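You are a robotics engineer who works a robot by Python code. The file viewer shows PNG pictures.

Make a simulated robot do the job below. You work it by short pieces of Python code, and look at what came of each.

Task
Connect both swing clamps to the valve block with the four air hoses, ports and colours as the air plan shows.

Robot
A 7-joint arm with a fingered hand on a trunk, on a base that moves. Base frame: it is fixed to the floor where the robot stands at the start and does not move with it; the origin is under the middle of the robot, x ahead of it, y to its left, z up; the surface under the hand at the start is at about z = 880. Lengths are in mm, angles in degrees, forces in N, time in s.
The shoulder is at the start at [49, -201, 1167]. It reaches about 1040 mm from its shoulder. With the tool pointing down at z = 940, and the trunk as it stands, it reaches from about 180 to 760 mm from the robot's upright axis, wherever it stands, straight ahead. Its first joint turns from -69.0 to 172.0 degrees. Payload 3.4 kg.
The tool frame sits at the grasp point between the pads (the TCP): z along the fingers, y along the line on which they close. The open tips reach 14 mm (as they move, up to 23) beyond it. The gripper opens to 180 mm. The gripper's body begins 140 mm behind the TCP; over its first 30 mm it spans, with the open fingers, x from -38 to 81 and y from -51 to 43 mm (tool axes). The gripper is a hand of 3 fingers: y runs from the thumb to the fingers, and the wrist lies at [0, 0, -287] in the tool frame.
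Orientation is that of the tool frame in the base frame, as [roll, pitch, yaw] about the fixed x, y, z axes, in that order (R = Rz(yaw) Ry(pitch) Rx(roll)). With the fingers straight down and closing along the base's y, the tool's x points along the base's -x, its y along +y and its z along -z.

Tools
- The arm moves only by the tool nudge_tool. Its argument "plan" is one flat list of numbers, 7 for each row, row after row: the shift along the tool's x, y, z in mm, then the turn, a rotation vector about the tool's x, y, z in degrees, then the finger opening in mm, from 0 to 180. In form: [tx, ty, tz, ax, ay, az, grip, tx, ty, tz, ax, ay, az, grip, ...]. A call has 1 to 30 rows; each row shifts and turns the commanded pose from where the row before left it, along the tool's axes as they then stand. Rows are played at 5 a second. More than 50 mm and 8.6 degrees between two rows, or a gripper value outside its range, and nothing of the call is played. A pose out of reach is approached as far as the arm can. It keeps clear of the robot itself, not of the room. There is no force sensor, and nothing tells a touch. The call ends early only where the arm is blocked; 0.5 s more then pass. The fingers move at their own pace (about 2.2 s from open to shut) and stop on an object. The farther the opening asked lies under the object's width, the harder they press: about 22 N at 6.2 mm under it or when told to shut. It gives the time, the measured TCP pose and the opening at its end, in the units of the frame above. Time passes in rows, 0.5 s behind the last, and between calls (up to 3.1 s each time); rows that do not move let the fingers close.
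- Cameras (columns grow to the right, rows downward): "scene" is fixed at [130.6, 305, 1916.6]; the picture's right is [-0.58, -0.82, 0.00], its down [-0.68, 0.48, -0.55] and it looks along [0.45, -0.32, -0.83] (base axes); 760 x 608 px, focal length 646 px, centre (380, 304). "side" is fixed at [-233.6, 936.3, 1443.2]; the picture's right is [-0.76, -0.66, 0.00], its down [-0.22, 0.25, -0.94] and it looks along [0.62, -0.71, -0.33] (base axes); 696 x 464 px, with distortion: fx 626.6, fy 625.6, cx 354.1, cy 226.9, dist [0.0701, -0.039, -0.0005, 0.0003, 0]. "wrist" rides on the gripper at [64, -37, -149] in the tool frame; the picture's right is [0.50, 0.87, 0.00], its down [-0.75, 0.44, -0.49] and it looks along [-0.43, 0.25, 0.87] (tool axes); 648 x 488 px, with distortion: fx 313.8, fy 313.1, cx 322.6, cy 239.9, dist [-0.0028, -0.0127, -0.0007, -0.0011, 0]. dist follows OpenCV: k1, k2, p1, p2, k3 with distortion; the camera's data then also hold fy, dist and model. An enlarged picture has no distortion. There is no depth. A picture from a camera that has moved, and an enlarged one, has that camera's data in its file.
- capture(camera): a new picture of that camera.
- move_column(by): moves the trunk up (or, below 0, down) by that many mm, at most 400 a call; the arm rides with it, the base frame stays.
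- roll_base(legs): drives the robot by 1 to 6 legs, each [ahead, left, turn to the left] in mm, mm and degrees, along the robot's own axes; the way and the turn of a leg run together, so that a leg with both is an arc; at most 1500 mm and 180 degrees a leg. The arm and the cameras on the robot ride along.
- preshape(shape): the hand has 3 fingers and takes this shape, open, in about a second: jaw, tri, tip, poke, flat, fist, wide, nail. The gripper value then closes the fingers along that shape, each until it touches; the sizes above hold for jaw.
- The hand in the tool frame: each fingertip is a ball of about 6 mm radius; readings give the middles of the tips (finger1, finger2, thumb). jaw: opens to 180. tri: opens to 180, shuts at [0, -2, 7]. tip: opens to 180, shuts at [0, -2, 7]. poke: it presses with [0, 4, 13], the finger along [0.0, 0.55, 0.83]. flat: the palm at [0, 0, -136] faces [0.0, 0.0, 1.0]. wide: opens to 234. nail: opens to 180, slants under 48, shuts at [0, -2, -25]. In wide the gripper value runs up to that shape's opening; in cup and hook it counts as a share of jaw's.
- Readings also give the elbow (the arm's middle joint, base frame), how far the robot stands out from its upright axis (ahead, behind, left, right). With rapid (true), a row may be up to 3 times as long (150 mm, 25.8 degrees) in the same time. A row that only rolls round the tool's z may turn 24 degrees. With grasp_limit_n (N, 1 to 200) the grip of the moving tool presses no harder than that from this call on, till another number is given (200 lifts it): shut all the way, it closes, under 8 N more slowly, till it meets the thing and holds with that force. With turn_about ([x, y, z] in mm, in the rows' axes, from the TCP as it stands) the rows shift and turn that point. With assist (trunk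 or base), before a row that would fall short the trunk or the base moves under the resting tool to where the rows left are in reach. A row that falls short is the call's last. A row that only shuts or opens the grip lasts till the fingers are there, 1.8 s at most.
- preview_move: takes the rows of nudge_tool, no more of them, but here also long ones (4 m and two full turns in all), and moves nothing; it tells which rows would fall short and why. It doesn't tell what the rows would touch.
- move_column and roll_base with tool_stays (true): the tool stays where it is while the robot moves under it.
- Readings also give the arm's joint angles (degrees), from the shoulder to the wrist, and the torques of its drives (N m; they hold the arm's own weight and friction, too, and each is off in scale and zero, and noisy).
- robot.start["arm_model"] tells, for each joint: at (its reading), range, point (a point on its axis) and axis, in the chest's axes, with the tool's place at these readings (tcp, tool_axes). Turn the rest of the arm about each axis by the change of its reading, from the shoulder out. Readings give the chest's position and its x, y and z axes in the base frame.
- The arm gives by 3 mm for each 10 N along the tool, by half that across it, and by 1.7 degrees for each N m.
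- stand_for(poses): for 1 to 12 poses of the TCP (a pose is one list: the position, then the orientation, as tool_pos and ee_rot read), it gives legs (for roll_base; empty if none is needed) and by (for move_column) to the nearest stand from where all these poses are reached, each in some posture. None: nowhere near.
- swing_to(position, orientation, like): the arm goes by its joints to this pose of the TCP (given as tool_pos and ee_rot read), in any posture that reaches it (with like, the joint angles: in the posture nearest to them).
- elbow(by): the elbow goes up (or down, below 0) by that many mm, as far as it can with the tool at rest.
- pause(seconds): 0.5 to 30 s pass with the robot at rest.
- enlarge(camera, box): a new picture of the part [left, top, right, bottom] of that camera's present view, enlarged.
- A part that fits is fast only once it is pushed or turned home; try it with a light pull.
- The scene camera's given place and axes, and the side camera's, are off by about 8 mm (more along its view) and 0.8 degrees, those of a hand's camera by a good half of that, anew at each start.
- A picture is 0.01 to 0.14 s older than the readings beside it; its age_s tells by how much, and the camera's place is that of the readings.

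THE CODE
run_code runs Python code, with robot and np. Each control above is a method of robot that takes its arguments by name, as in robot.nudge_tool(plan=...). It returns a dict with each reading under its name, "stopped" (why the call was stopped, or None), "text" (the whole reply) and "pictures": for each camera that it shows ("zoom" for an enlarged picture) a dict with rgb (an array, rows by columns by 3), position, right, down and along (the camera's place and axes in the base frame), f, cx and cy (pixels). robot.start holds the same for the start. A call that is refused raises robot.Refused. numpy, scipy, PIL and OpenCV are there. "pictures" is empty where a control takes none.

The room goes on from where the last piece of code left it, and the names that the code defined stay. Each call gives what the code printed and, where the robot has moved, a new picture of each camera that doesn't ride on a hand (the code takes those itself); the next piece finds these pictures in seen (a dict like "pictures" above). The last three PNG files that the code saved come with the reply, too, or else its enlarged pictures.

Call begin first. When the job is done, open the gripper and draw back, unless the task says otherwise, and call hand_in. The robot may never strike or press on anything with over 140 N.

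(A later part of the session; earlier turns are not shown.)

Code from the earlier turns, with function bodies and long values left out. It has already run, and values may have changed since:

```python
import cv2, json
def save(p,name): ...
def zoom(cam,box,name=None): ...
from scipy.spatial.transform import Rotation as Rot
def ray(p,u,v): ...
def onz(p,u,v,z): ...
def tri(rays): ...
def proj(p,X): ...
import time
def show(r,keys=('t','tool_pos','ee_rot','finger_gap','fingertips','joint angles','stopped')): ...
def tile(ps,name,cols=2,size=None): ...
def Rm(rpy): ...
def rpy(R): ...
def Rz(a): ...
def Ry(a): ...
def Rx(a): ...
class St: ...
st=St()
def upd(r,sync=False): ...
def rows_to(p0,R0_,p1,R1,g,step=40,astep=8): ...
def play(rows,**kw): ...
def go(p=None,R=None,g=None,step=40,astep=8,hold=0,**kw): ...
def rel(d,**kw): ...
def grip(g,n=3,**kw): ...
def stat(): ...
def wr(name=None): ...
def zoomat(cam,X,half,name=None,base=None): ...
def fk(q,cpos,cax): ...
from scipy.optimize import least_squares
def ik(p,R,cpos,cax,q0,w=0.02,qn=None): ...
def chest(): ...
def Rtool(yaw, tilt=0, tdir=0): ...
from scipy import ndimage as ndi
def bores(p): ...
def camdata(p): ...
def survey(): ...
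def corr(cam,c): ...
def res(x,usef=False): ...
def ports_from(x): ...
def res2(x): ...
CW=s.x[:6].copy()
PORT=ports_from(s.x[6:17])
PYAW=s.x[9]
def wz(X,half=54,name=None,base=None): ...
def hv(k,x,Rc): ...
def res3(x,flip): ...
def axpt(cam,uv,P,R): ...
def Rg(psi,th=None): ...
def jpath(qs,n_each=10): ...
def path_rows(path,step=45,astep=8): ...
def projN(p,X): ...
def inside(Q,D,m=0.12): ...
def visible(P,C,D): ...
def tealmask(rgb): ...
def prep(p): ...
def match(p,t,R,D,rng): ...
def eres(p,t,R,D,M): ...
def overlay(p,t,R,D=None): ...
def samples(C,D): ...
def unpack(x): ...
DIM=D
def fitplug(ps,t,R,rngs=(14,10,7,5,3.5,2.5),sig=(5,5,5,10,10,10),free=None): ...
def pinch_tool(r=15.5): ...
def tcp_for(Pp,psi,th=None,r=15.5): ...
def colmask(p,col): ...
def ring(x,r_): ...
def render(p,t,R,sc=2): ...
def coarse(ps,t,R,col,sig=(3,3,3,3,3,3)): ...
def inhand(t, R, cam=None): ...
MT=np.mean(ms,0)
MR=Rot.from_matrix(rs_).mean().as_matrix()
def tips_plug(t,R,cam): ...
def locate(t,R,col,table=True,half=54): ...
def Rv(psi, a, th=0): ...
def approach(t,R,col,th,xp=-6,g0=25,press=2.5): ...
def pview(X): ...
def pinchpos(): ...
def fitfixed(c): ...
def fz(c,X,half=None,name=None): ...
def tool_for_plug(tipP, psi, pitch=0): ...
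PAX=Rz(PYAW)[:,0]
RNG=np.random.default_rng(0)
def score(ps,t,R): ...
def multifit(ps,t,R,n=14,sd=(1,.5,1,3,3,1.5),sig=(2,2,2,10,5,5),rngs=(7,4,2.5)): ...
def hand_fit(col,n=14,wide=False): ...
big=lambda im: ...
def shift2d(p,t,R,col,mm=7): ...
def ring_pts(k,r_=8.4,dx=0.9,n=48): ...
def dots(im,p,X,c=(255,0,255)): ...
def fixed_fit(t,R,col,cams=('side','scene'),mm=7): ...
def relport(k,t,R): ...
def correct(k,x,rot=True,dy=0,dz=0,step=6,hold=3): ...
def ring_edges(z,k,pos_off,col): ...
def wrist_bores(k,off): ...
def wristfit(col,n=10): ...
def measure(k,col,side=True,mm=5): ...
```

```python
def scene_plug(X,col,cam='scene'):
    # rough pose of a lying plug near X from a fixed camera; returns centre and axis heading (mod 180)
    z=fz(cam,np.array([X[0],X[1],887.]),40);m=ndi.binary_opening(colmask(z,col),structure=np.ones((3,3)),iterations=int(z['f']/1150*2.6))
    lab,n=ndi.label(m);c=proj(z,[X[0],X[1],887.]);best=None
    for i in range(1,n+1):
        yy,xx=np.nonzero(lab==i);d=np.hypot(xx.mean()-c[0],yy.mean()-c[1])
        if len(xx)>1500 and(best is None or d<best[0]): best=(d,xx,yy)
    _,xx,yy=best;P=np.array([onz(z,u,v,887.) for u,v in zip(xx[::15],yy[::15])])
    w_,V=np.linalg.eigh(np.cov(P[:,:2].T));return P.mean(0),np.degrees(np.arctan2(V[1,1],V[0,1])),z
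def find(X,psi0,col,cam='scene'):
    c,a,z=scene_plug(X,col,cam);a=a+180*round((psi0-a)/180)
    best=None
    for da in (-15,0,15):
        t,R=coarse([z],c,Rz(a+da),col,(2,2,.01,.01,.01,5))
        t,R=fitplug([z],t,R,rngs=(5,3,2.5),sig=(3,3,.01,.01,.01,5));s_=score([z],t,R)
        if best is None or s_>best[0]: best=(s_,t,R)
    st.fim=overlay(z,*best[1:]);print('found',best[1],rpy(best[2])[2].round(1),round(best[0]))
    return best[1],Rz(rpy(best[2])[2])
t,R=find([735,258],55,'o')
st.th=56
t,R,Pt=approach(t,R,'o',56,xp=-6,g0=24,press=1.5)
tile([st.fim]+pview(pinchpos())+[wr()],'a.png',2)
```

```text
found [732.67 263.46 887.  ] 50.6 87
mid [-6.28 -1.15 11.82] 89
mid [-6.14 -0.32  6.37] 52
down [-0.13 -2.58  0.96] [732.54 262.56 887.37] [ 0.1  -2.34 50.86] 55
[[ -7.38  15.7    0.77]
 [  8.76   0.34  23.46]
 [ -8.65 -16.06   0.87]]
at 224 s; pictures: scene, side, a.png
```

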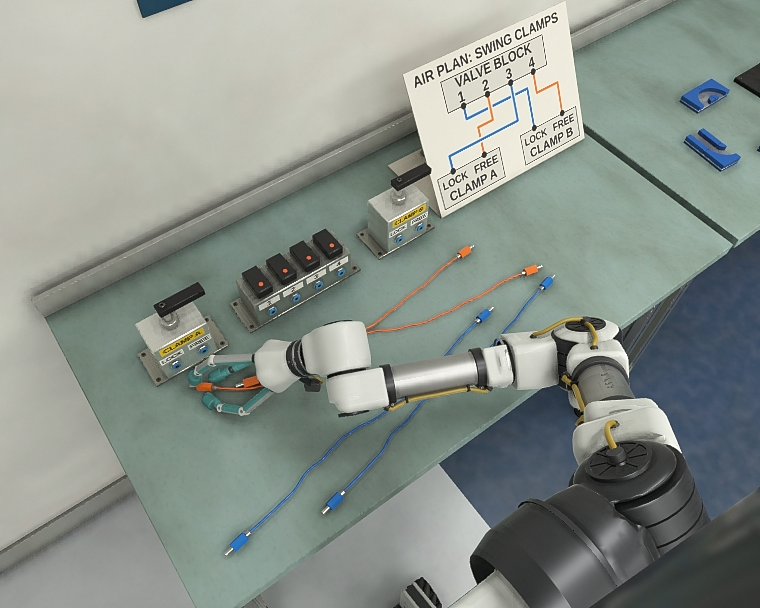

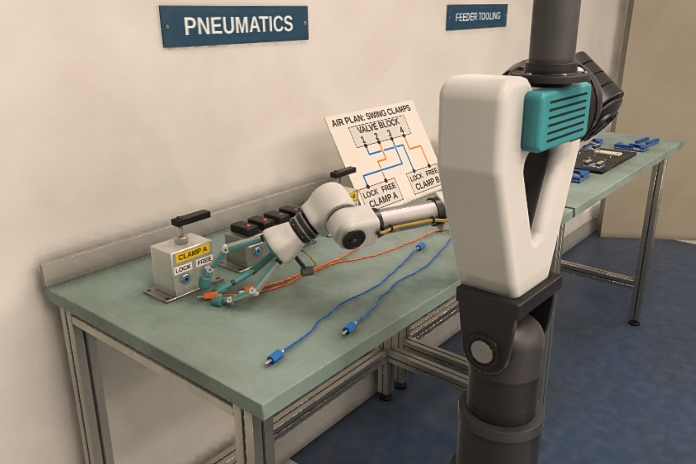

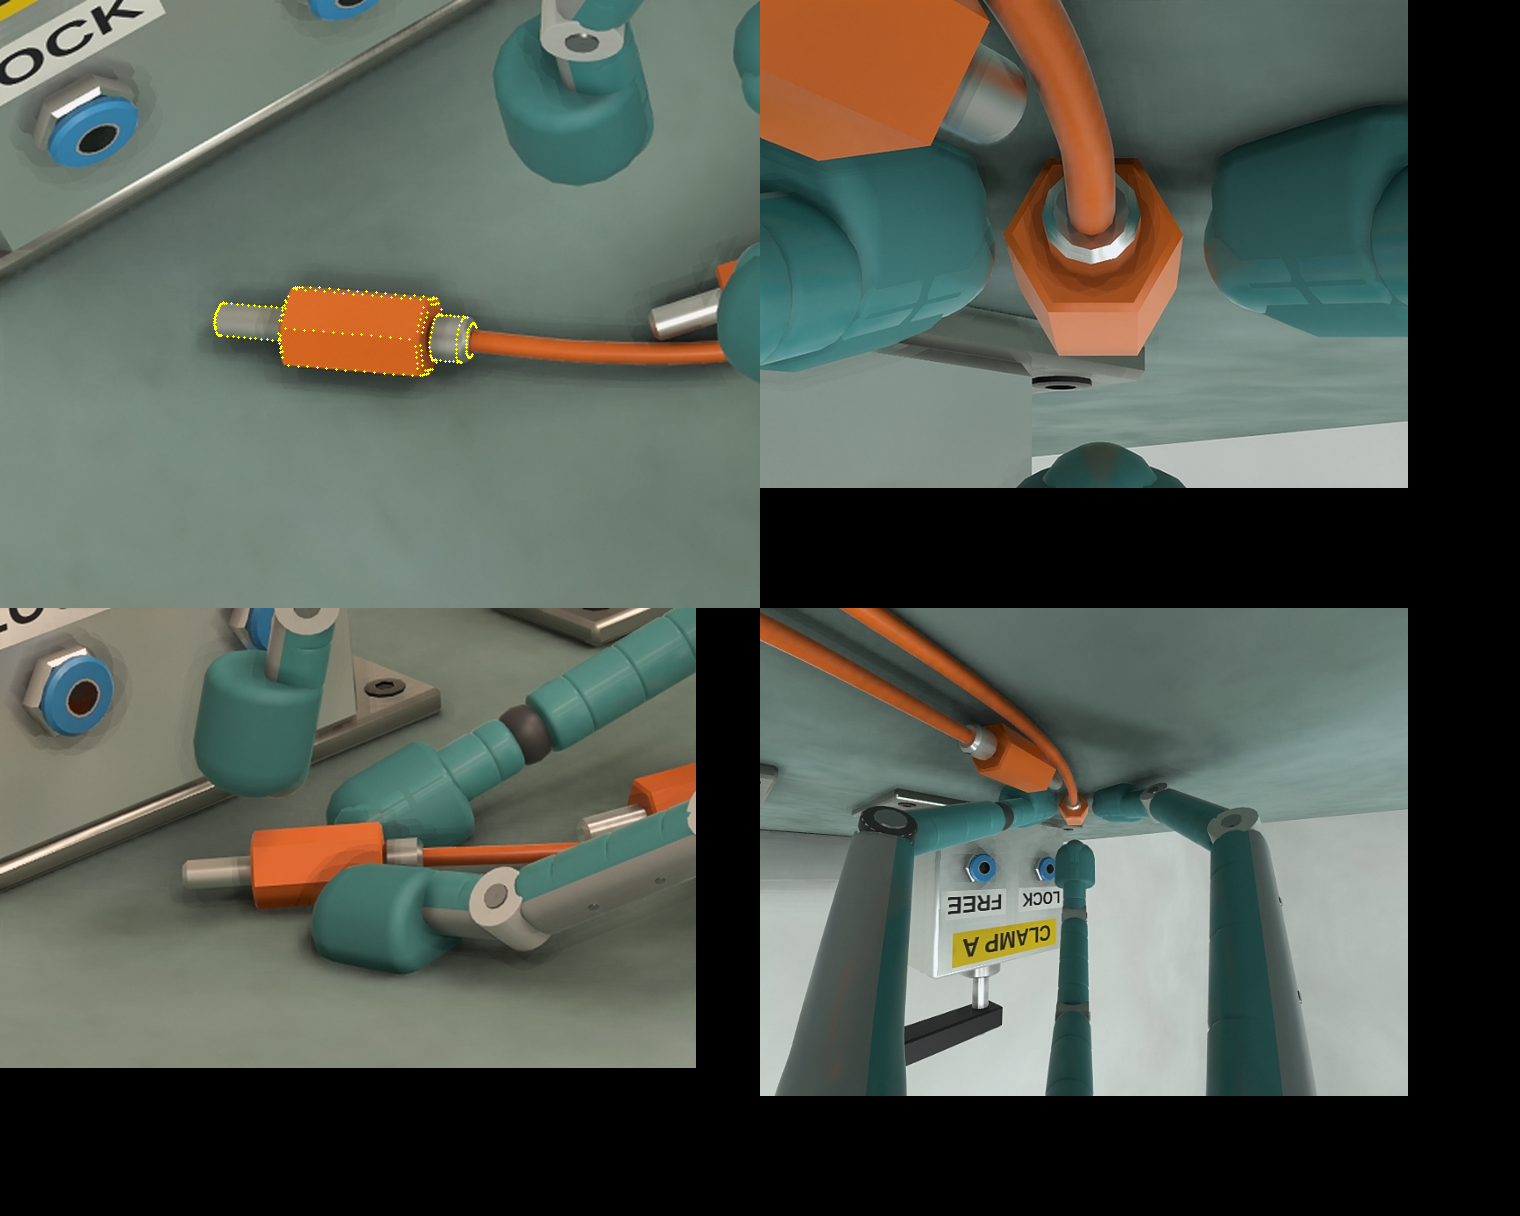

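```python
def hstate(col,lab=''):
    t,R=wristfit(col); T=tips_plug(t,R,st.zw)
    Rn=st.Ri.T@Rg(0,st.th).T   # level hand frame -> plug frame
    Th=np.array([Rg(0,st.th)@(np.array(f)-st.ti) for f in st.r['fingertips']])
    print(lab,'gap',st.r['finger_gap'],'r',[round(float(np.hypot(f[0],f[1])),1) for f in st.r['fingertips']],'score',round(st.sc),'z',t[2].round(1),'rpy(hand)',rpy(Rg(0,st.th)@st.Ri),'tips',Th.round(1).tolist(),'zerr',(st.p-st.cp)[2].round(1))
    st.t,st.Rp=t,R
    return overlay(st.zw,t,R)[60:440,130:520]
z=wz(t); st.ti,st.Ri=inhand(t,Rz(rpy(R)[2]),z)
ims=[hstate('o','open')]
st.g=20; play(rows_to(st.cp,st.cR,st.cp+[0,0,-1.5],st.cR,20)+[[0]*6+[20]]*2,grasp_limit_n=2); ims.append(hstate('o','touch'))
grip(10,3,grasp_limit_n=10); ims.append(hstate('o','squeeze'))
rel([0,0,8],step=4,hold=1); ims.append(hstate('o','lift'))
upd(robot.pause(seconds=3)); ims.append(hstate('o','wait'))
ims.append(fz('side',pinchpos(),30)[ 'rgb'][40:420,150:540])
tile(ims,'a.png',3)
```

```text
open gap 23.2 r [18.1, 18.7, 18.8] score 66 z 887.6 rpy(hand) [ 0.21 -0.4  -0.49] tips [[-9.1, 15.7, 0.3], [6.0, 0.2, 23.6], [-10.4, -16.1, 0.2]] zerr 0.1
touch gap 21.3 r [14.8, 13.8, 15.2] score 51 z 887.5 rpy(hand) [ 0.5  -0.44 -1.  ] tips [[-9.1, 12.6, 0.9], [1.9, -0.2, 18.4], [-9.9, -13.7, 0.8]] zerr 0.3
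squeeze gap 17.2 r [13.8, 8.0, 14.0] score 35 z 890.0 rpy(hand) [ 0.52  4.34 -0.97] tips [[10.1, 12.3, -1.3], [15.7, 0.3, 11.6], [8.7, -12.2, -2.1]] zerr -0.2
numpy/_core/fromnumeric.py:3860: RuntimeWarning: Mean of empty slice.
  return _methods._mean(a, axis=axis, dtype=dtype,
numpy/_core/_methods.py:144: RuntimeWarning: invalid value encountered in scalar divide
  ret = ret.dtype.type(ret / rcount)
lift gap 16.7 r [14.6, 7.3, 14.2] score 33 z 897.6 rpy(hand) [ 0.36  4.67 -1.11] tips [[9.1, 12.6, -1.9], [15.9, 1.2, 10.7], [9.2, -12.3, -2.3]] zerr -0.7
wait gap 16.7 r [15.0, 7.3, 14.2] score 34 z 895.3 rpy(hand) [0.4  3.31 0.51] tips [[-8.3, 12.0, -0.3], [-0.6, 0.8, 13.3], [-7.3, -12.6, 0.2]] zerr -0.3
at 230 s; pictures: scene, side, a.png
```

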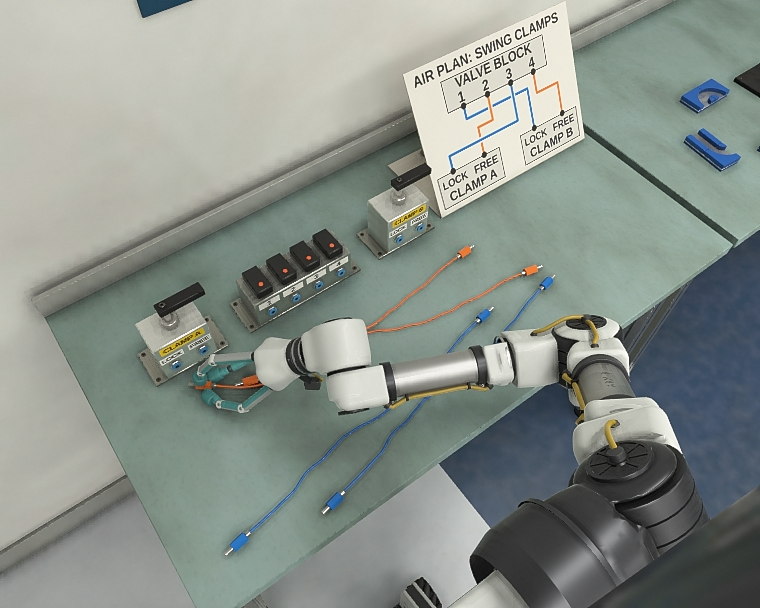

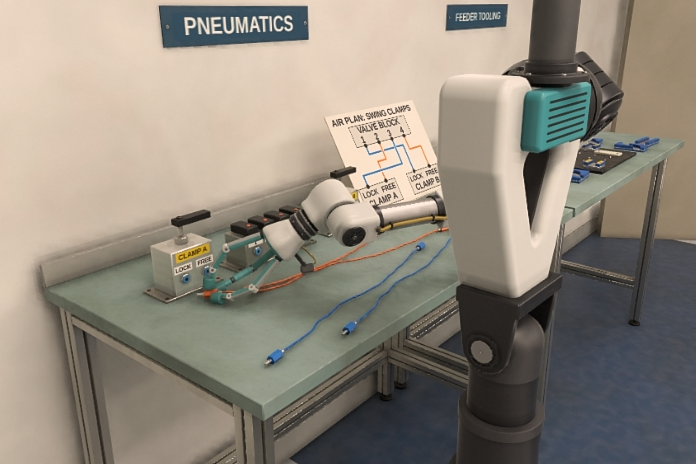

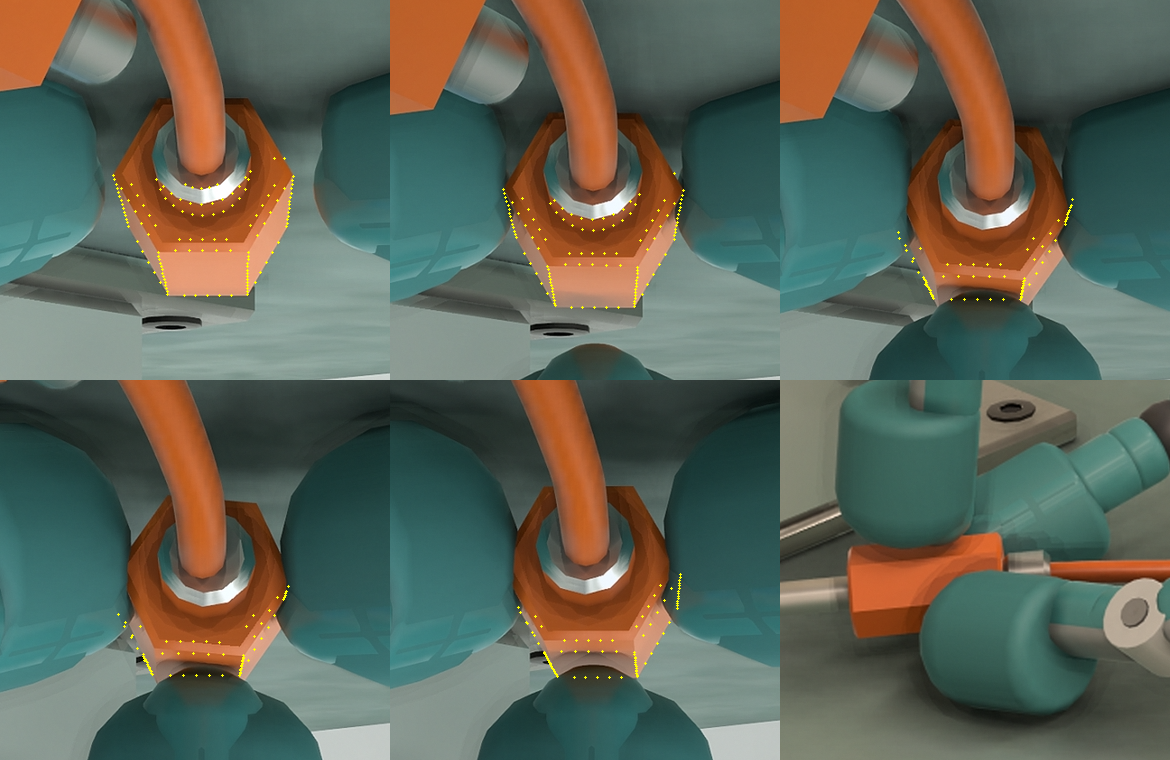

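```python
def inside(Q,D,m=0.12):
    x=Q[...,0];rr=np.hypot(Q[...,1],Q[...,2])
    h=np.max([np.abs(Q[...,1]*np.cos(a)+Q[...,2]*np.sin(a)) for a in np.radians([30,90,150])],0)/0.8660
    lim=np.interp(np.abs(x),[0,D['hl'],D['hl']+D['ch']],[D['Rc'],D['Rc'],D['Rc2']])
    a=(np.abs(x)<D['hl']+D['ch']-m)&(h<lim-m)
    b=(x>0)&(x<D['xs2']-m)&(rr<np.interp(x,[D['xs'],D['xs2']],[D['rs'],D['rs2']])-m)
    c=(x<0)&(x>D['xf2']+m)&(rr<np.interp(x,[D['xf2'],D['xf']],[D['rf2'],D['rf']])-m)
    d=(x<0)&(x>-32)&(rr<2.1)
    return a|b|c|d
def wristfit(col,n=12):
    z=wz(pinchpos());Rc=np.array([z['right'],z['down'],z['along']]).T; Rw=Rc@MR.T; pw=z['position']-Rw@MT
    t,R=pw+Rw@st.ti,Rw@st.Ri; dray=(t-z['position']);dray/=np.linalg.norm(dray); rs=[]
    def one(t0,R0_,rngs=(7,4,2.5)):
        t1,R1=fitplug([z],t0,R0_,rngs=rngs,sig=(1.5,2,2,10,5,5)); rs.append((score([z],t1,R1),t1,R1))
    def shifted(R0_):
        d,_=shift2d(z,t,R0_,col,3); o,dr=ray(z,*(proj(z,t)+d)); return o+dr*np.linalg.norm(t-o)
    if colmask(z,col)[120:380,220:430].mean()<.1:
        print('PLUG NOT IN HAND'); st.zw=z; st.sc=0; return t,R
    for dp in (0,-3,3): one(shifted(R@Ry(dp)),R@Ry(dp))
    if max(r[0] for r in rs)<70:
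        for dro in (-16,-8,8,16):
            for dp in (-2,2): one(shifted(R@Ry(dp)@Rx(dro)),R@Ry(dp)@Rx(dro))
        for dy in (-3,3):
            for dp in (-6,0,6): one(shifted(R@Ry(dp)@Rz(dy)),R@Ry(dp)@Rz(dy))
    for i in range(n//2):
        _,tb,Rb=max(rs,key=lambda x:x[0]);x=RNG.normal(size=6)*[1.5,.15,.25,1.5,1.2,.7]
        one(tb+dray*x[0]+Rb@np.array([0,x[1],x[2]]),Rb@Rot.from_rotvec(np.radians(x[3:])).as_matrix(),(5,3,2.5))
    st.sc,t,R=max(rs,key=lambda x:x[0]); st.ti,st.Ri=inhand(t,R,z); st.zw=z
    return t,R
t0=time.time(); ims=[hstate('o','now')]; print(time.time()-t0)
upd(robot.pause(seconds=10)); ims.append(hstate('o','10 s'))
for d in ([-6,0,0],[0,-6,0],[6,6,0],[0,0,5],[0,0,-5]): rel(d)
grip(10,2); ims.append(hstate('o','moved'))
tile(ims,'a.png',3)
```

```text
now gap 16.7 r [15.0, 7.3, 14.2] score 54 z 894.6 rpy(hand) [0.25 0.54 0.66] tips [[-9.6, 12.1, 0.4], [-1.9, 0.9, 14.0], [-8.6, -12.5, 0.9]] zerr -0.3
11.796948432922363
10 s gap 16.7 r [14.1, 7.3, 14.2] score 46 z 895.1 rpy(hand) [ 2.5   0.54 -0.88] tips [[-8.1, 12.0, 0.7], [-1.7, 1.0, 13.5], [-8.4, -12.4, 0.5]] zerr -0.3
moved gap 16.7 r [14.1, 7.3, 14.2] score 52 z 895.7 rpy(hand) [ 2.74  0.77 -0.77] tips [[-8.2, 12.0, 0.9], [-1.7, 1.0, 13.7], [-8.4, -12.4, 0.7]] zerr 0.5
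at 243 s; pictures: scene, side, a.png
```

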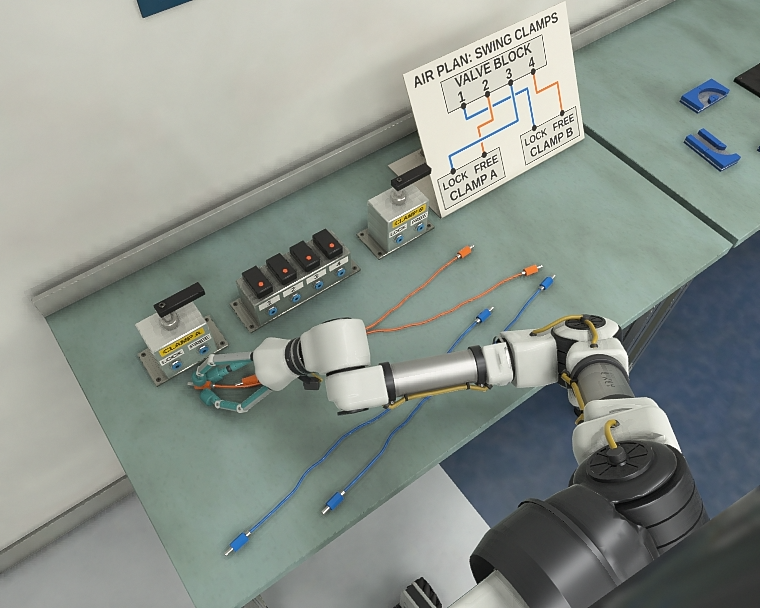

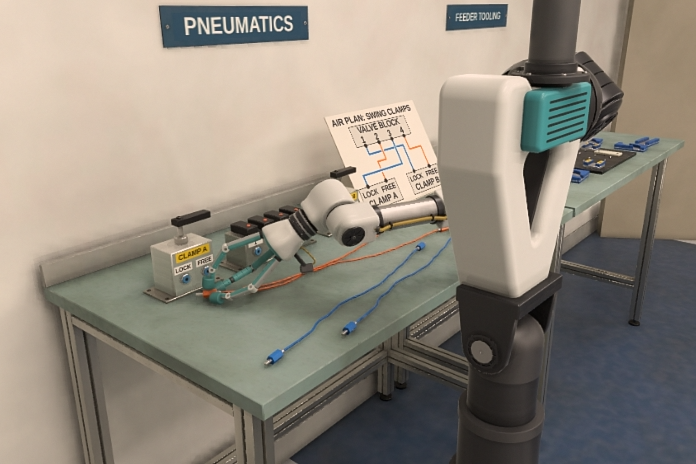

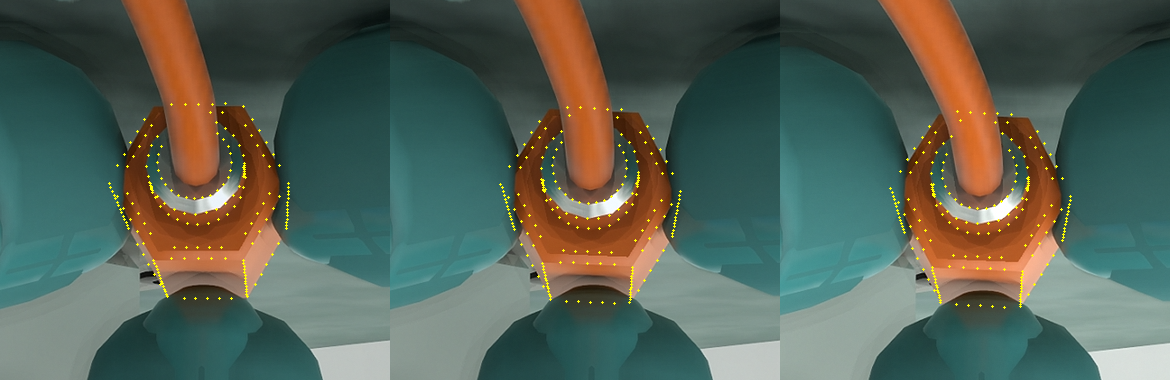

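```python
P,Rn=tool_for_plug(PORT['AF']-16*PAX+[0,0,0],PYAW); P=P-np.array([1.0,0,0])
go(st.cp+[-18,-8,30],step=8)
go(P+[-8,0,0],Rn,step=8,astep=5); go(P,Rn,step=6,hold=3); stat(); print(st.r['elbow'])
st.off=np.array([-2.,.5,-.5])
measure('AF','o'); tile(st.ims+[st.zsd,fz('scene',st.m[0],24)],'a.png',2)
```

```text
t 248.7 p [726.6 231.7 931. ] rpy [142.8  46.7 136.5] err [ 3.43 -1.43  0.81] [-0.27 -0.08  0.32] gap 17.5 tips [[10.7, 6.7, 6.7], [-4.2, 3.0, 4.2], [-0.3, -12.6, 5.5]] q [26.6, 16.7, -64.8, 112.1, -20.5, -82.2, 4.4]
[322.7, -75.5, 969.1]
AF score 36 hand [ 4.75 -3.63 15.07] | tip [-14.73  -2.53  -3.6 ] rpy [10.2   4.36 -0.88] | gap 17.5 off [ 0.02 -0.82  0.56] rot [ 0.31  0.26 -0.28] eps 0.93 bores ['2'] ring 110 side 37 res 0.8
at 249 s; pictures: scene, side, a.png
```

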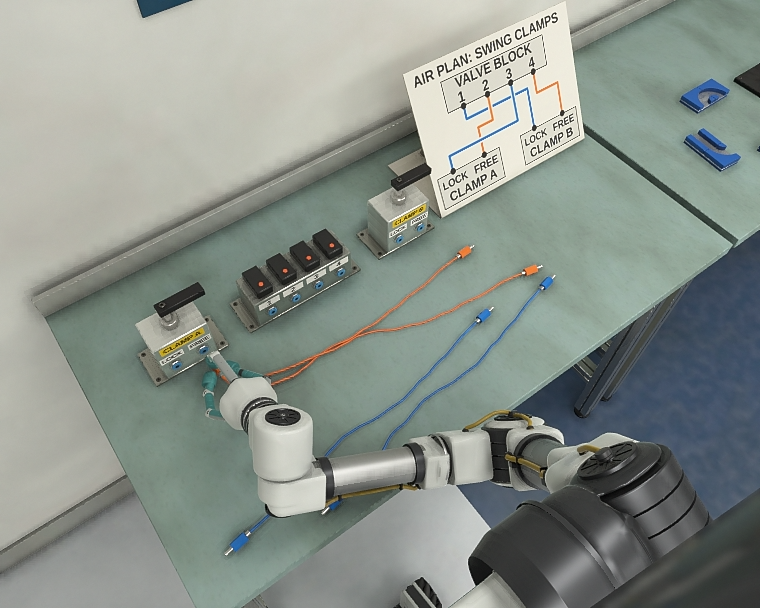

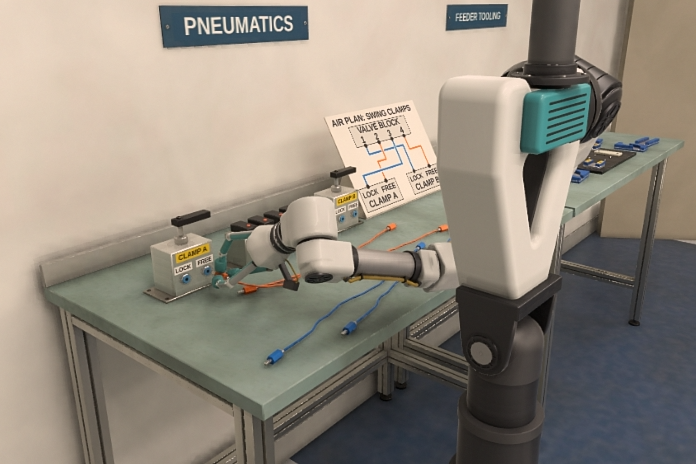

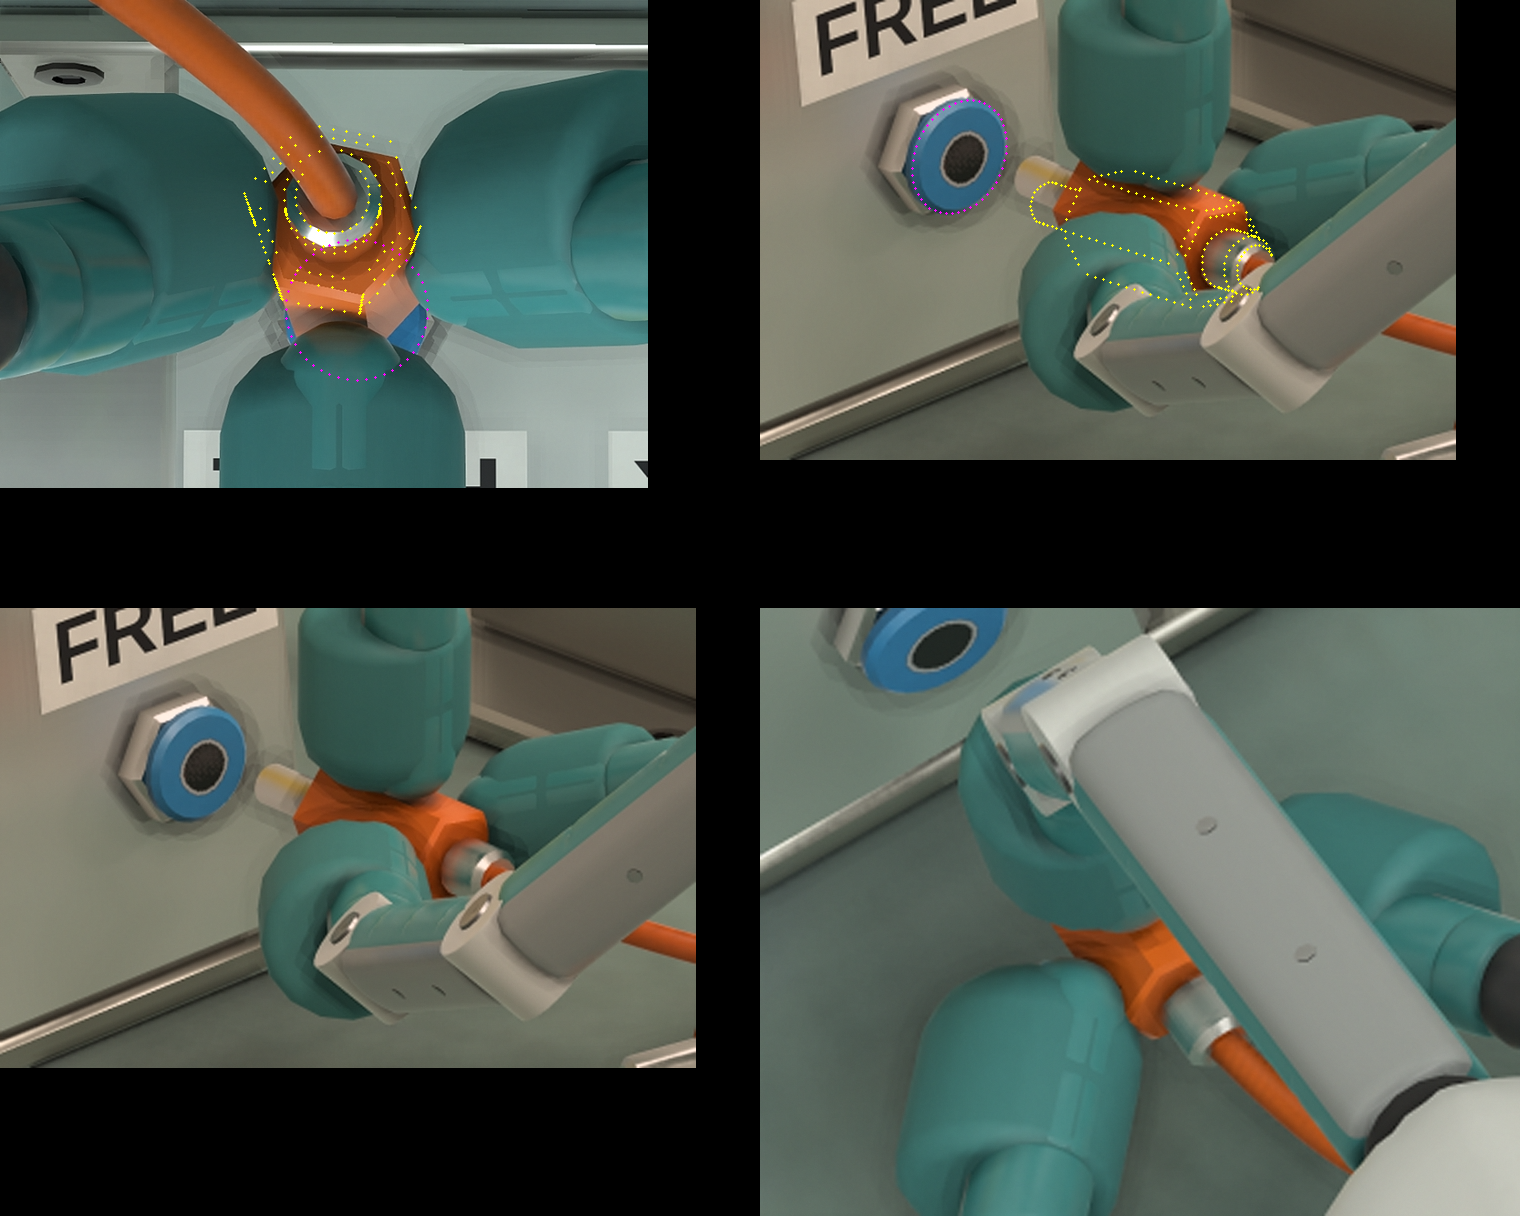

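```python
NB=16
def emaps(p,sig):
    key=('E',sig)
    if key not in p:
        prep(p);gx=cv2.Sobel(p['sm'],cv2.CV_32F,1,0)/8;gy=cv2.Sobel(p['sm'],cv2.CV_32F,0,1)/8;E=[]
        for b in range(NB):
            a=np.pi*b/NB;c,s_=np.cos(a),np.sin(a)
            e=np.linalg.norm(gx*c+gy*s_,axis=2)-2*np.linalg.norm(-gx*s_+gy*c,axis=2)
            e=np.sqrt(np.clip((e-.5)/7,0,1))*~p['occ']
            E.append(cv2.GaussianBlur(e.astype(np.float32),(0,0),sig))
        p[key]=np.array(E)
    return p[key]
DIRS=np.c_[np.cos(np.linspace(0,2*np.pi,40,endpoint=False)),np.sin(np.linspace(0,2*np.pi,40,endpoint=False))].astype(np.float32)
HXV=np.array([hv(k,sg*x,r_) for k in range(6) for sg in(-1,1) for x,r_ in((DIM['hl'],8.0),(13.2,DIM['Rc2']))])
def viewdata(p,t,R,col):
    C=R.T@(p['position']-t);P,T,K=samples(C,DIM);v=visible(P,C,DIM);P,T,K=P[v],T[v],K[v]
    # weight by projected spacing
    sp=np.where(K==0,1.75,np.where(K<=2,1.3,np.where(K==3,.8,.85)));sc=p['f']/np.linalg.norm(t-p['position'])
    w_=sp*np.linalg.norm(projN(p,t+(P+T)@R.T)-projN(p,t+P@R.T),axis=1)/sc*np.where(np.isin(K,(2,5)),.6,1)
    m=ndi.binary_opening(colmask(p,col),iterations=2);near=ndi.distance_transform_edt(render(p,t,R,1)!=1)<5*sc
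    yy,xx=np.nonzero(m&near);idx=RNG.permutation(len(xx))[:350];px=np.c_[xx,yy][idx].astype(np.float32)
    return dict(P=P,T=T,w=w_,px=px@DIRS.T,area=len(xx)/sc**2,sc=sc)
def popscore(p,V,ts,Rs,off,sig):
    E=emaps(p,sig);A=np.array([p['right'],p['down'],p['along']])
    M=A@Rs;b=(ts-p['position'])@A.T
    def pj(P):
        c=P@M.transpose(0,2,1)+b[:,None];return c[...,:2]/c[...,2:]*p['f']+[p['cx'],p['cy']]+off[:,None]*V['sc']
    uv=pj(V['P']);tv=pj(V['P']+.2*V['T'])-uv
    bn=np.round((np.arctan2(tv[...,1],tv[...,0])+np.pi/2)/np.pi*NB).astype(int)%NB
    u=np.clip(np.round(uv[...,0]).astype(int),0,E.shape[2]-1);v=np.clip(np.round(uv[...,1]).astype(int),0,E.shape[1]-1)
    s_=E[bn,v,u]@V['w']
    if len(V['px']):
        h=(pj(HXV).astype(np.float32)@DIRS.T).max(1);d=(V['px'][None]-h[:,None]).max(2)
        s_=s_+np.clip(1-d/3,0,1).mean(1)*V['area']*.8
    return s_
def defit(zs_,t,R,col,rng=(3,2.5,2.5,22,7,5),offr=4,pop=90,its=(45,35),sigs=(2.5,1.2),prior=None):
    nd=6+2*(len(zs_)-1);lim=np.r_[rng,[offr]*(nd-6)].astype(float);X=RNG.uniform(-1,1,(pop,nd));X[0]=0
    def un(X):
        Y=X*lim;return t+Y[:,:3]@R.T,R@Rot.from_euler('xyz',Y[:,3:6],degrees=True).as_matrix(),Y
    best=np.zeros((1,nd))
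    for n_,sg in zip(its,sigs):
        tb,Rb,Yb=un(best);Vs=[viewdata(p,tb[0],Rb[0],col) for p in zs_]
        def f(X):
            ts,Rs,Y=un(X)
            return sum(popscore(p,V,ts,Rs,Y[:,4+2*i:6+2*i] if i else np.zeros((len(X),2)),sg) for i,(p,V) in enumerate(zip(zs_,Vs)))-1.0*(X**2).sum(1)
        F=f(X)
        for it in range(n_):
            a,b_=RNG.integers(pop,size=(2,pop));top=np.argsort(-F)[RNG.integers(pop//6,size=pop)];k_=RNG.uniform(.4,.9,(pop,1))
            Y=X+k_*(X[top]-X)+k_*(X[a]-X[b_]);Y=np.clip(np.where(RNG.random(X.shape)<.9,Y,X),-1,1)
            G=f(Y);m=G>F;X[m]=Y[m];F[m]=G[m]
        best=X[[F.argmax()]]
    tb,Rb,Y=un(best);offs=[np.zeros(2)]+[Y[0,4+2*i:6+2*i]*Vs[i]['sc'] for i in range(1,len(zs_))]
    return F.max(),tb[0],Rb[0],offs
def shifted_cam(p,d):
    o=dict(p);o['cx']=p['cx']+d[0];o['cy']=p['cy']+d[1];return o
def jointfit(zs_,t,R,col,tries=3,**kw):
    rs=[defit(zs_,t,R,col,**kw) for i in range(tries)];rs.sort(key=lambda x:-x[0]);F,t,R,offs=rs[0]
    jointfit.F=[round(r[0]) for r in rs]
    x=np.r_[np.zeros(6),np.ravel(offs[1:])];sig=np.array([1.5,1,1,3,2,2.])
    def un(x): return t+R@x[:3],R@Rot.from_rotvec(np.radians(x[3:6])).as_matrix(),[zs_[0]]+[shifted_cam(p,x[6+2*i:8+2*i]) for i,p in enumerate(zs_[1:])]
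    for rng in (3,2.5):
        t1,R1,ps_=un(x);Ms=[match(p,t1,R1,DIM,rng) for p in ps_]
        def f(x):
            t1,R1,ps_=un(x);return np.r_[np.concatenate([eres(p,t1,R1,DIM,M) for p,M in zip(ps_,Ms)]),x[:6]/sig,(x[6:]-np.ravel(offs[1:]))/3]
        x=least_squares(f,x,loss='cauchy',f_scale=.5).x
    t1,R1,ps_=un(x);jointfit.sc=[round(score([p],t1,R1)) for p in ps_]
    return t1,R1,ps_
z=st.zw;Rc=np.array([z['right'],z['down'],z['along']]).T; Rw=Rc@MR.T; pw=z['position']-Rw@MT
t0=time.time();t,R,ps_=jointfit([z,st.zsd],pw+Rw@st.ti,Rw@st.Ri,'o');print(time.time()-t0,t,rpy(R),jointfit.F,jointfit.sc)
st.ti,st.Ri=inhand(t,R,z);print(st.ti,tips_plug(t,R,z))
tile([overlay(p,t,R) for p in ps_],'a.png',2)
r=upd(robot.elbow(by=120)); stat(); print(r['elbow'])
```

```text
3.841672897338867 [735.92 233.69 920.03] [12.48 -2.82  4.13] [389, 387, 385] [42, 41]
[ 3.11 -1.48 14.62] [[ -7.64  11.36   0.11]
 [ -3.41   3.2   12.66]
 [ -9.15 -10.13   5.65]]
t 250.2 p [726.5 231.7 931.2] rpy [142.7  46.8 136.3] err [ 3.33 -1.43  1.01] [-0.29 -0.2   0.19] gap 15.4 tips [[12.2, 7.3, 7.8], [-4.5, 3.1, 5.3], [0.1, -13.6, 7.3]] q [52.9, 26.2, -94.0, 114.8, -6.9, -86.9, 31.8]
[431.6, -132.1, 1074.8]
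at 250 s; pictures: scene, side, a.png
```

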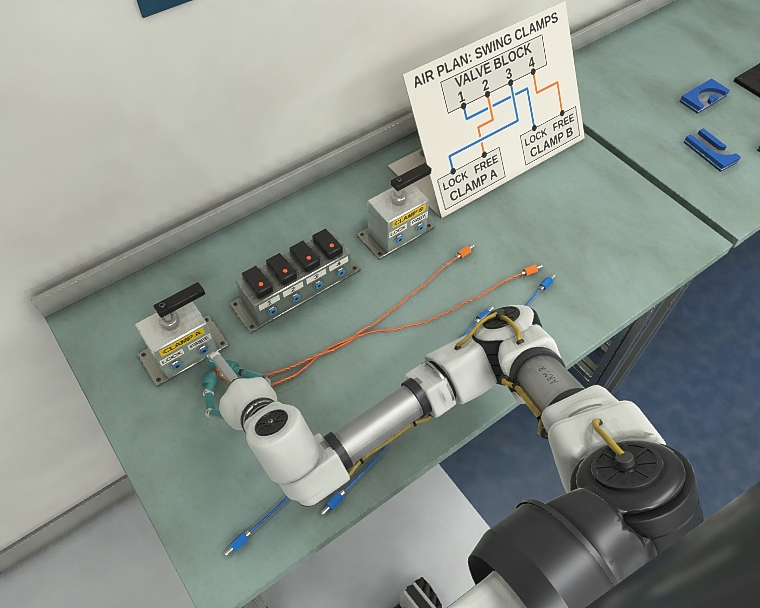

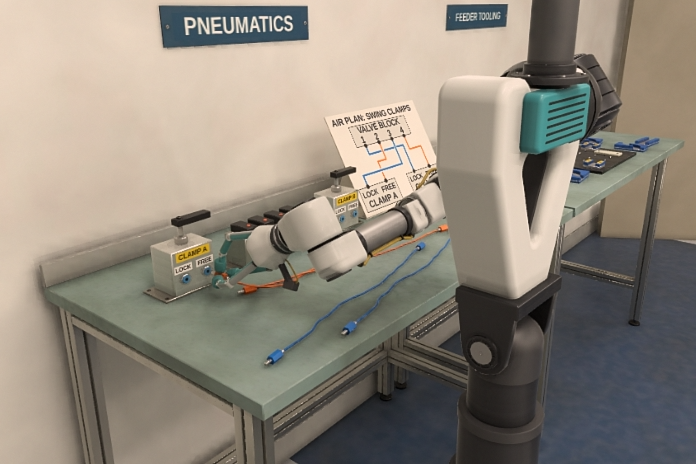

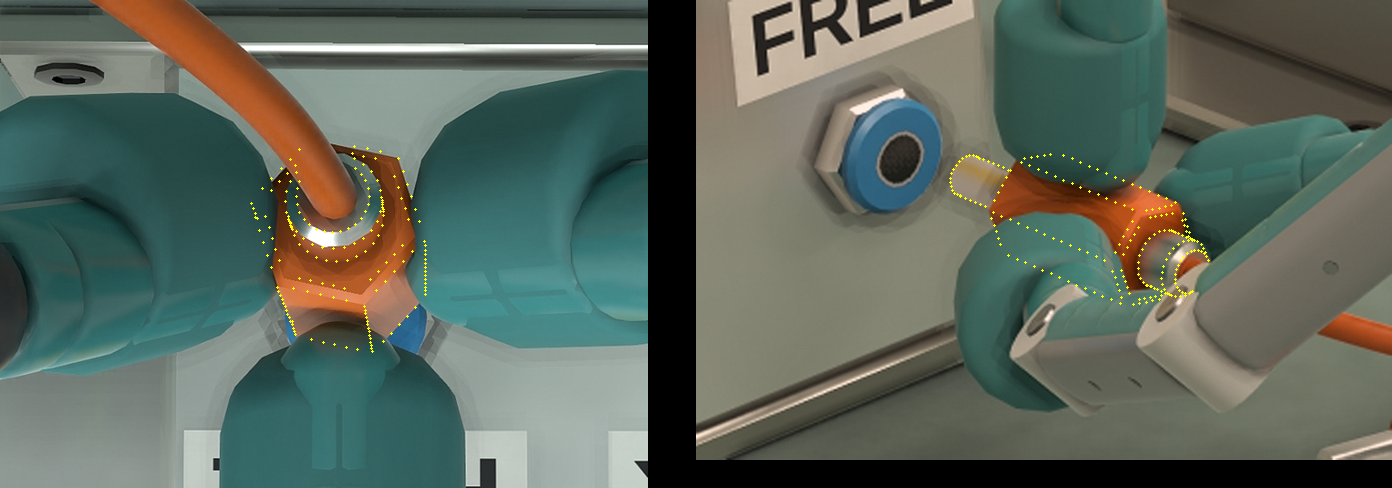

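```python
def held(z,col): return colmask(z,col)[120:380,220:430].mean()>.1
def toolpose(z):
    Rc=np.array([z['right'],z['down'],z['along']]).T; Rw=Rc@MR.T; return z['position']-Rw@MT,Rw
def measure(k,col,side=True,rng=(2.5,2,2,18,6,4),tries=2):
    z=wz(pinchpos());st.zw=z
    if not held(z,col): print('PLUG NOT IN HAND'); st.ims=[z,fz('side',pinchpos(),40)]; return None,None
    pw,Rw=toolpose(z);t,R=pw+Rw@st.ti,Rw@st.Ri
    zsd=fz('side',t+st.off+R[:,0]*10,24);zs0=dict(zsd);zs0['position']=zsd['position']-st.off
    t,R,ps_=jointfit([z,zs0] if side else [z],t,R,col,tries=tries,rng=rng,offr=3.5);st.ti,st.Ri=inhand(t,R,z)
    su=proj(ps_[1],t) if side else None
    z['plugmask']=render(z,t,R,1)==1
    wb=wrist_bores(k,st.off); dray=(t-z['position']);dray/=np.linalg.norm(dray)
    def move(cam,x):
        dR=Rot.from_rotvec(np.radians(x[3:6])).as_matrix();o=dict(cam)
        o['position']=t+x[:3]+dR@(cam['position']-t)
        for kk in('right','down','along'): o[kk]=dR@cam[kk]
        return o
    x=np.r_[st.off,0,0,0,0,8.45]
    for it in range(3):
        E=ring_edges(z,k,x[:3],col)
        def f(x):
            o=[(x[:3]-st.off)/2,x[3:6]/.25,[x[6]/1.2,(x[7]-8.45)/.08]]
            for kk,cam,uv in wb:
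                cm=move(cam,x);o.append((proj(cm,PORT[kk])-uv)*np.linalg.norm(PORT[kk]-cm['position'])/cam['f']/.2)
            if su is not None: o.append((proj(zsd,t+x[:3]+x[6]*dray)-su)*np.linalg.norm(t-zsd['position'])/zsd['f']/.2)
            if len(E):
                cm=move(z,x);d=((E[:,:1]-cm['cx'])*cm['right']+(E[:,1:]-cm['cy'])*cm['down'])/cm['f']+cm['along']
                c=PORT[k]+1.5*PAX;s_=((c-cm['position'])@PAX)/(d@PAX)
                rr=np.linalg.norm(cm['position']+d*s_[:,None]-c,axis=1)-x[7]
                o.append(np.tanh(rr/.5)*.5/.1/np.sqrt(max(1,len(E)/6)) if it>0 else rr/.3/np.sqrt(max(1,len(E)/6)))
            return np.concatenate(o)
        so=least_squares(f,x);x=so.x
    t3=t+x[:3]+x[6]*dray;R3=Rot.from_rotvec(np.radians(x[3:6])).as_matrix()@R;st.off=x[:3].copy()
    e,a=relport(k,t3,R3); nres=8+2*len(wb)+(2 if su is not None else 0)
    Th=np.array([Rg(0,st.th)@(np.array(f)-st.ti) for f in st.r['fingertips']])
    print(k,'TIP',e,'rpy',a.round(1),'| F',jointfit.F,jointfit.sc,'gap',st.r['finger_gap'],'tips',Th.round(1).tolist(),'| off',x[:3].round(1),'eps',round(x[6],1),[b[0] for b in wb],'ring',len(E),'res',np.abs(so.fun[8:nres]).max().round(1) if nres>8 else None,'err',(st.p-st.cp).round(1))
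    st.ims=[dots(overlay(z,t,R),move(z,x),ring_pts(k)),dots(overlay(zsd,t3,R3),zsd,ring_pts(k))]
    st.m=(t3,R3);st.zsd=zsd;st.e=e;st.a=a
    return e,a
st.off=np.array([-1.,0,0]); measure('AF','o'); tile(st.ims,'a.png',2)
```

```text
AF TIP [-14.06   0.25   1.63] rpy [ 8.6 -3.2  2.8] | F [390, 390] [45, 44] gap 15.4 tips [[-8.1, 12.2, 1.7], [-3.3, 0.2, 13.3], [-8.5, -12.0, 2.0]] | off [-1.8  1.  -1.4] eps 0.6 ['2'] ring 74 res 0.2 err [ 3.3 -1.4  1. ]
at 250 s; pictures: a.png
```

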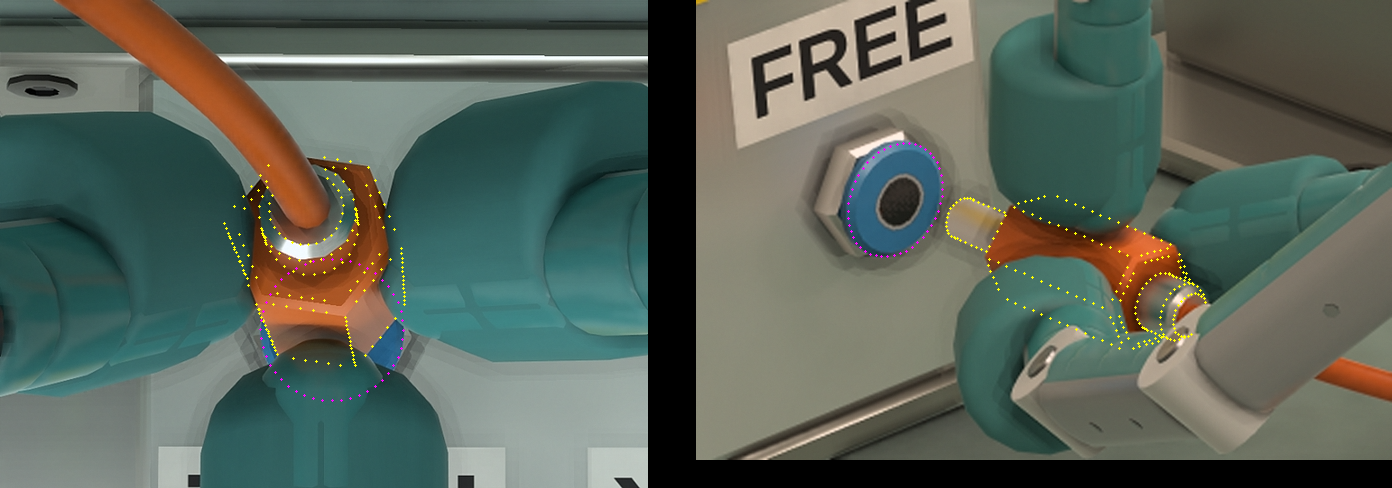

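```python
correct('AF',-4.5,step=5,hold=2); e,a=measure('AF','o'); tile(st.ims,'a.png',2)
```

```text
AF TIP [-5.53 -0.14 -0.29] rpy [ 9.1 -0.1  0.5] | F [347, 341] [42, 41] gap 15.4 tips [[-7.7, 12.1, 1.6], [-2.9, 0.1, 13.2], [-8.1, -12.1, 1.9]] | off [-1.1  0.1 -0.7] eps 0.6 ['2'] ring 60 res 0.1 err [ 1.8 -0.5  1.2]
at 251 s; pictures: scene, side, a.png
```

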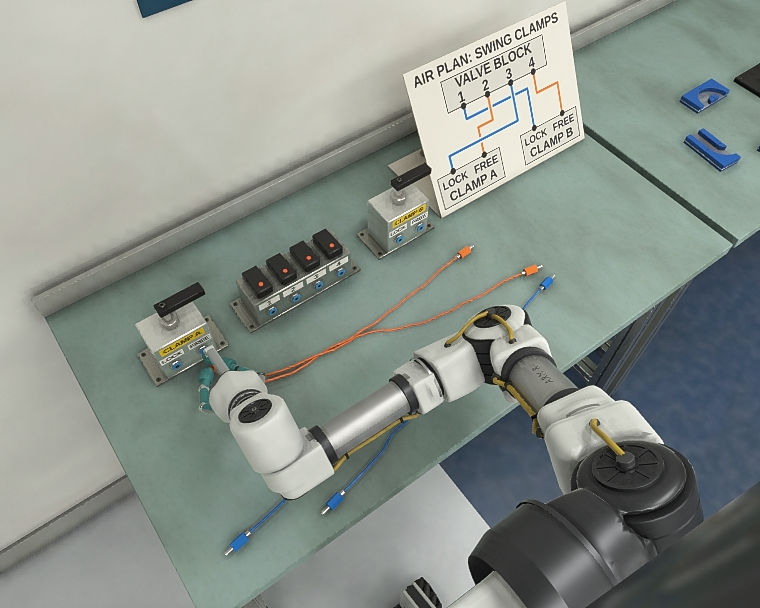

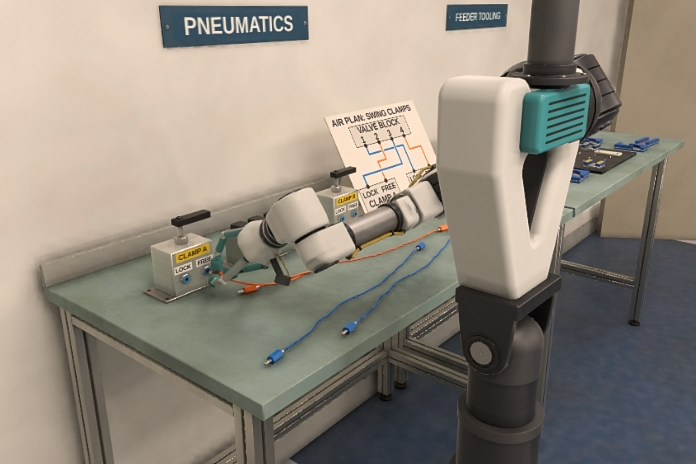

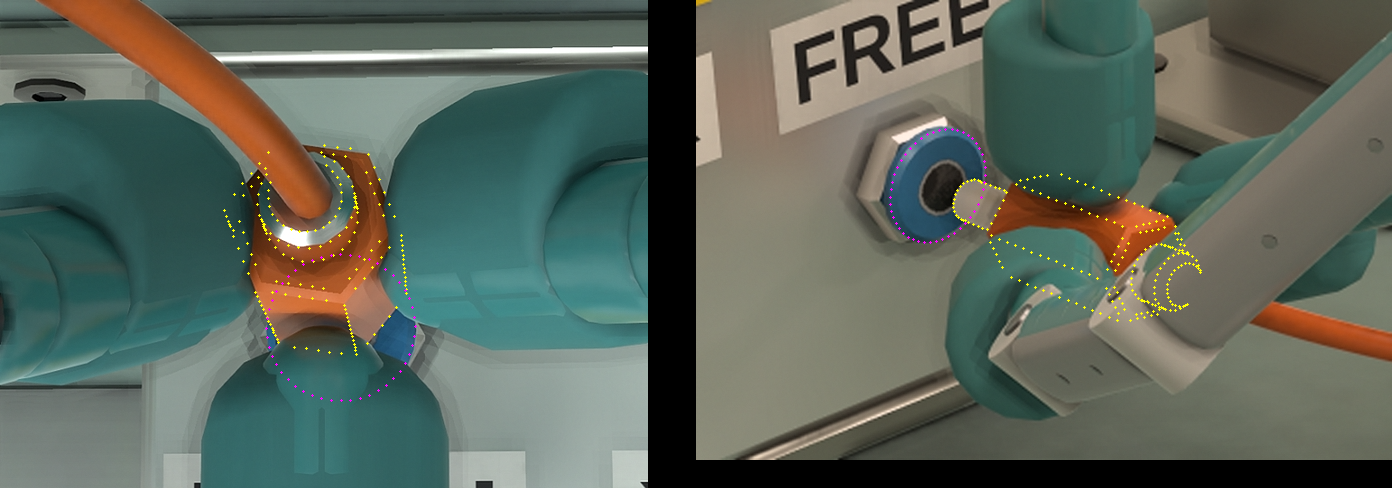

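```python
correct('AF',4,rot=False,step=2,hold=1); e,a=measure('AF','o'); tile(st.ims+[st.zw,st.zsd],'a.png',2); stat()
```

```text
PLUG NOT IN HAND
t 252.7 p [744.2 234.7 931.6] rpy [145.9  44.3 135.8] err [ 1.44 -0.73  0.73] [-0.06  0.06  0.19] gap 9.0 tips [[8.1, 6.4, 7.2], [-10.4, 5.9, 7.8], [0.1, -10.6, 6.9]] q [54.0, 23.6, -90.9, 111.6, -1.0, -88.2, 30.7]
at 253 s; pictures: scene, side, a.png
```

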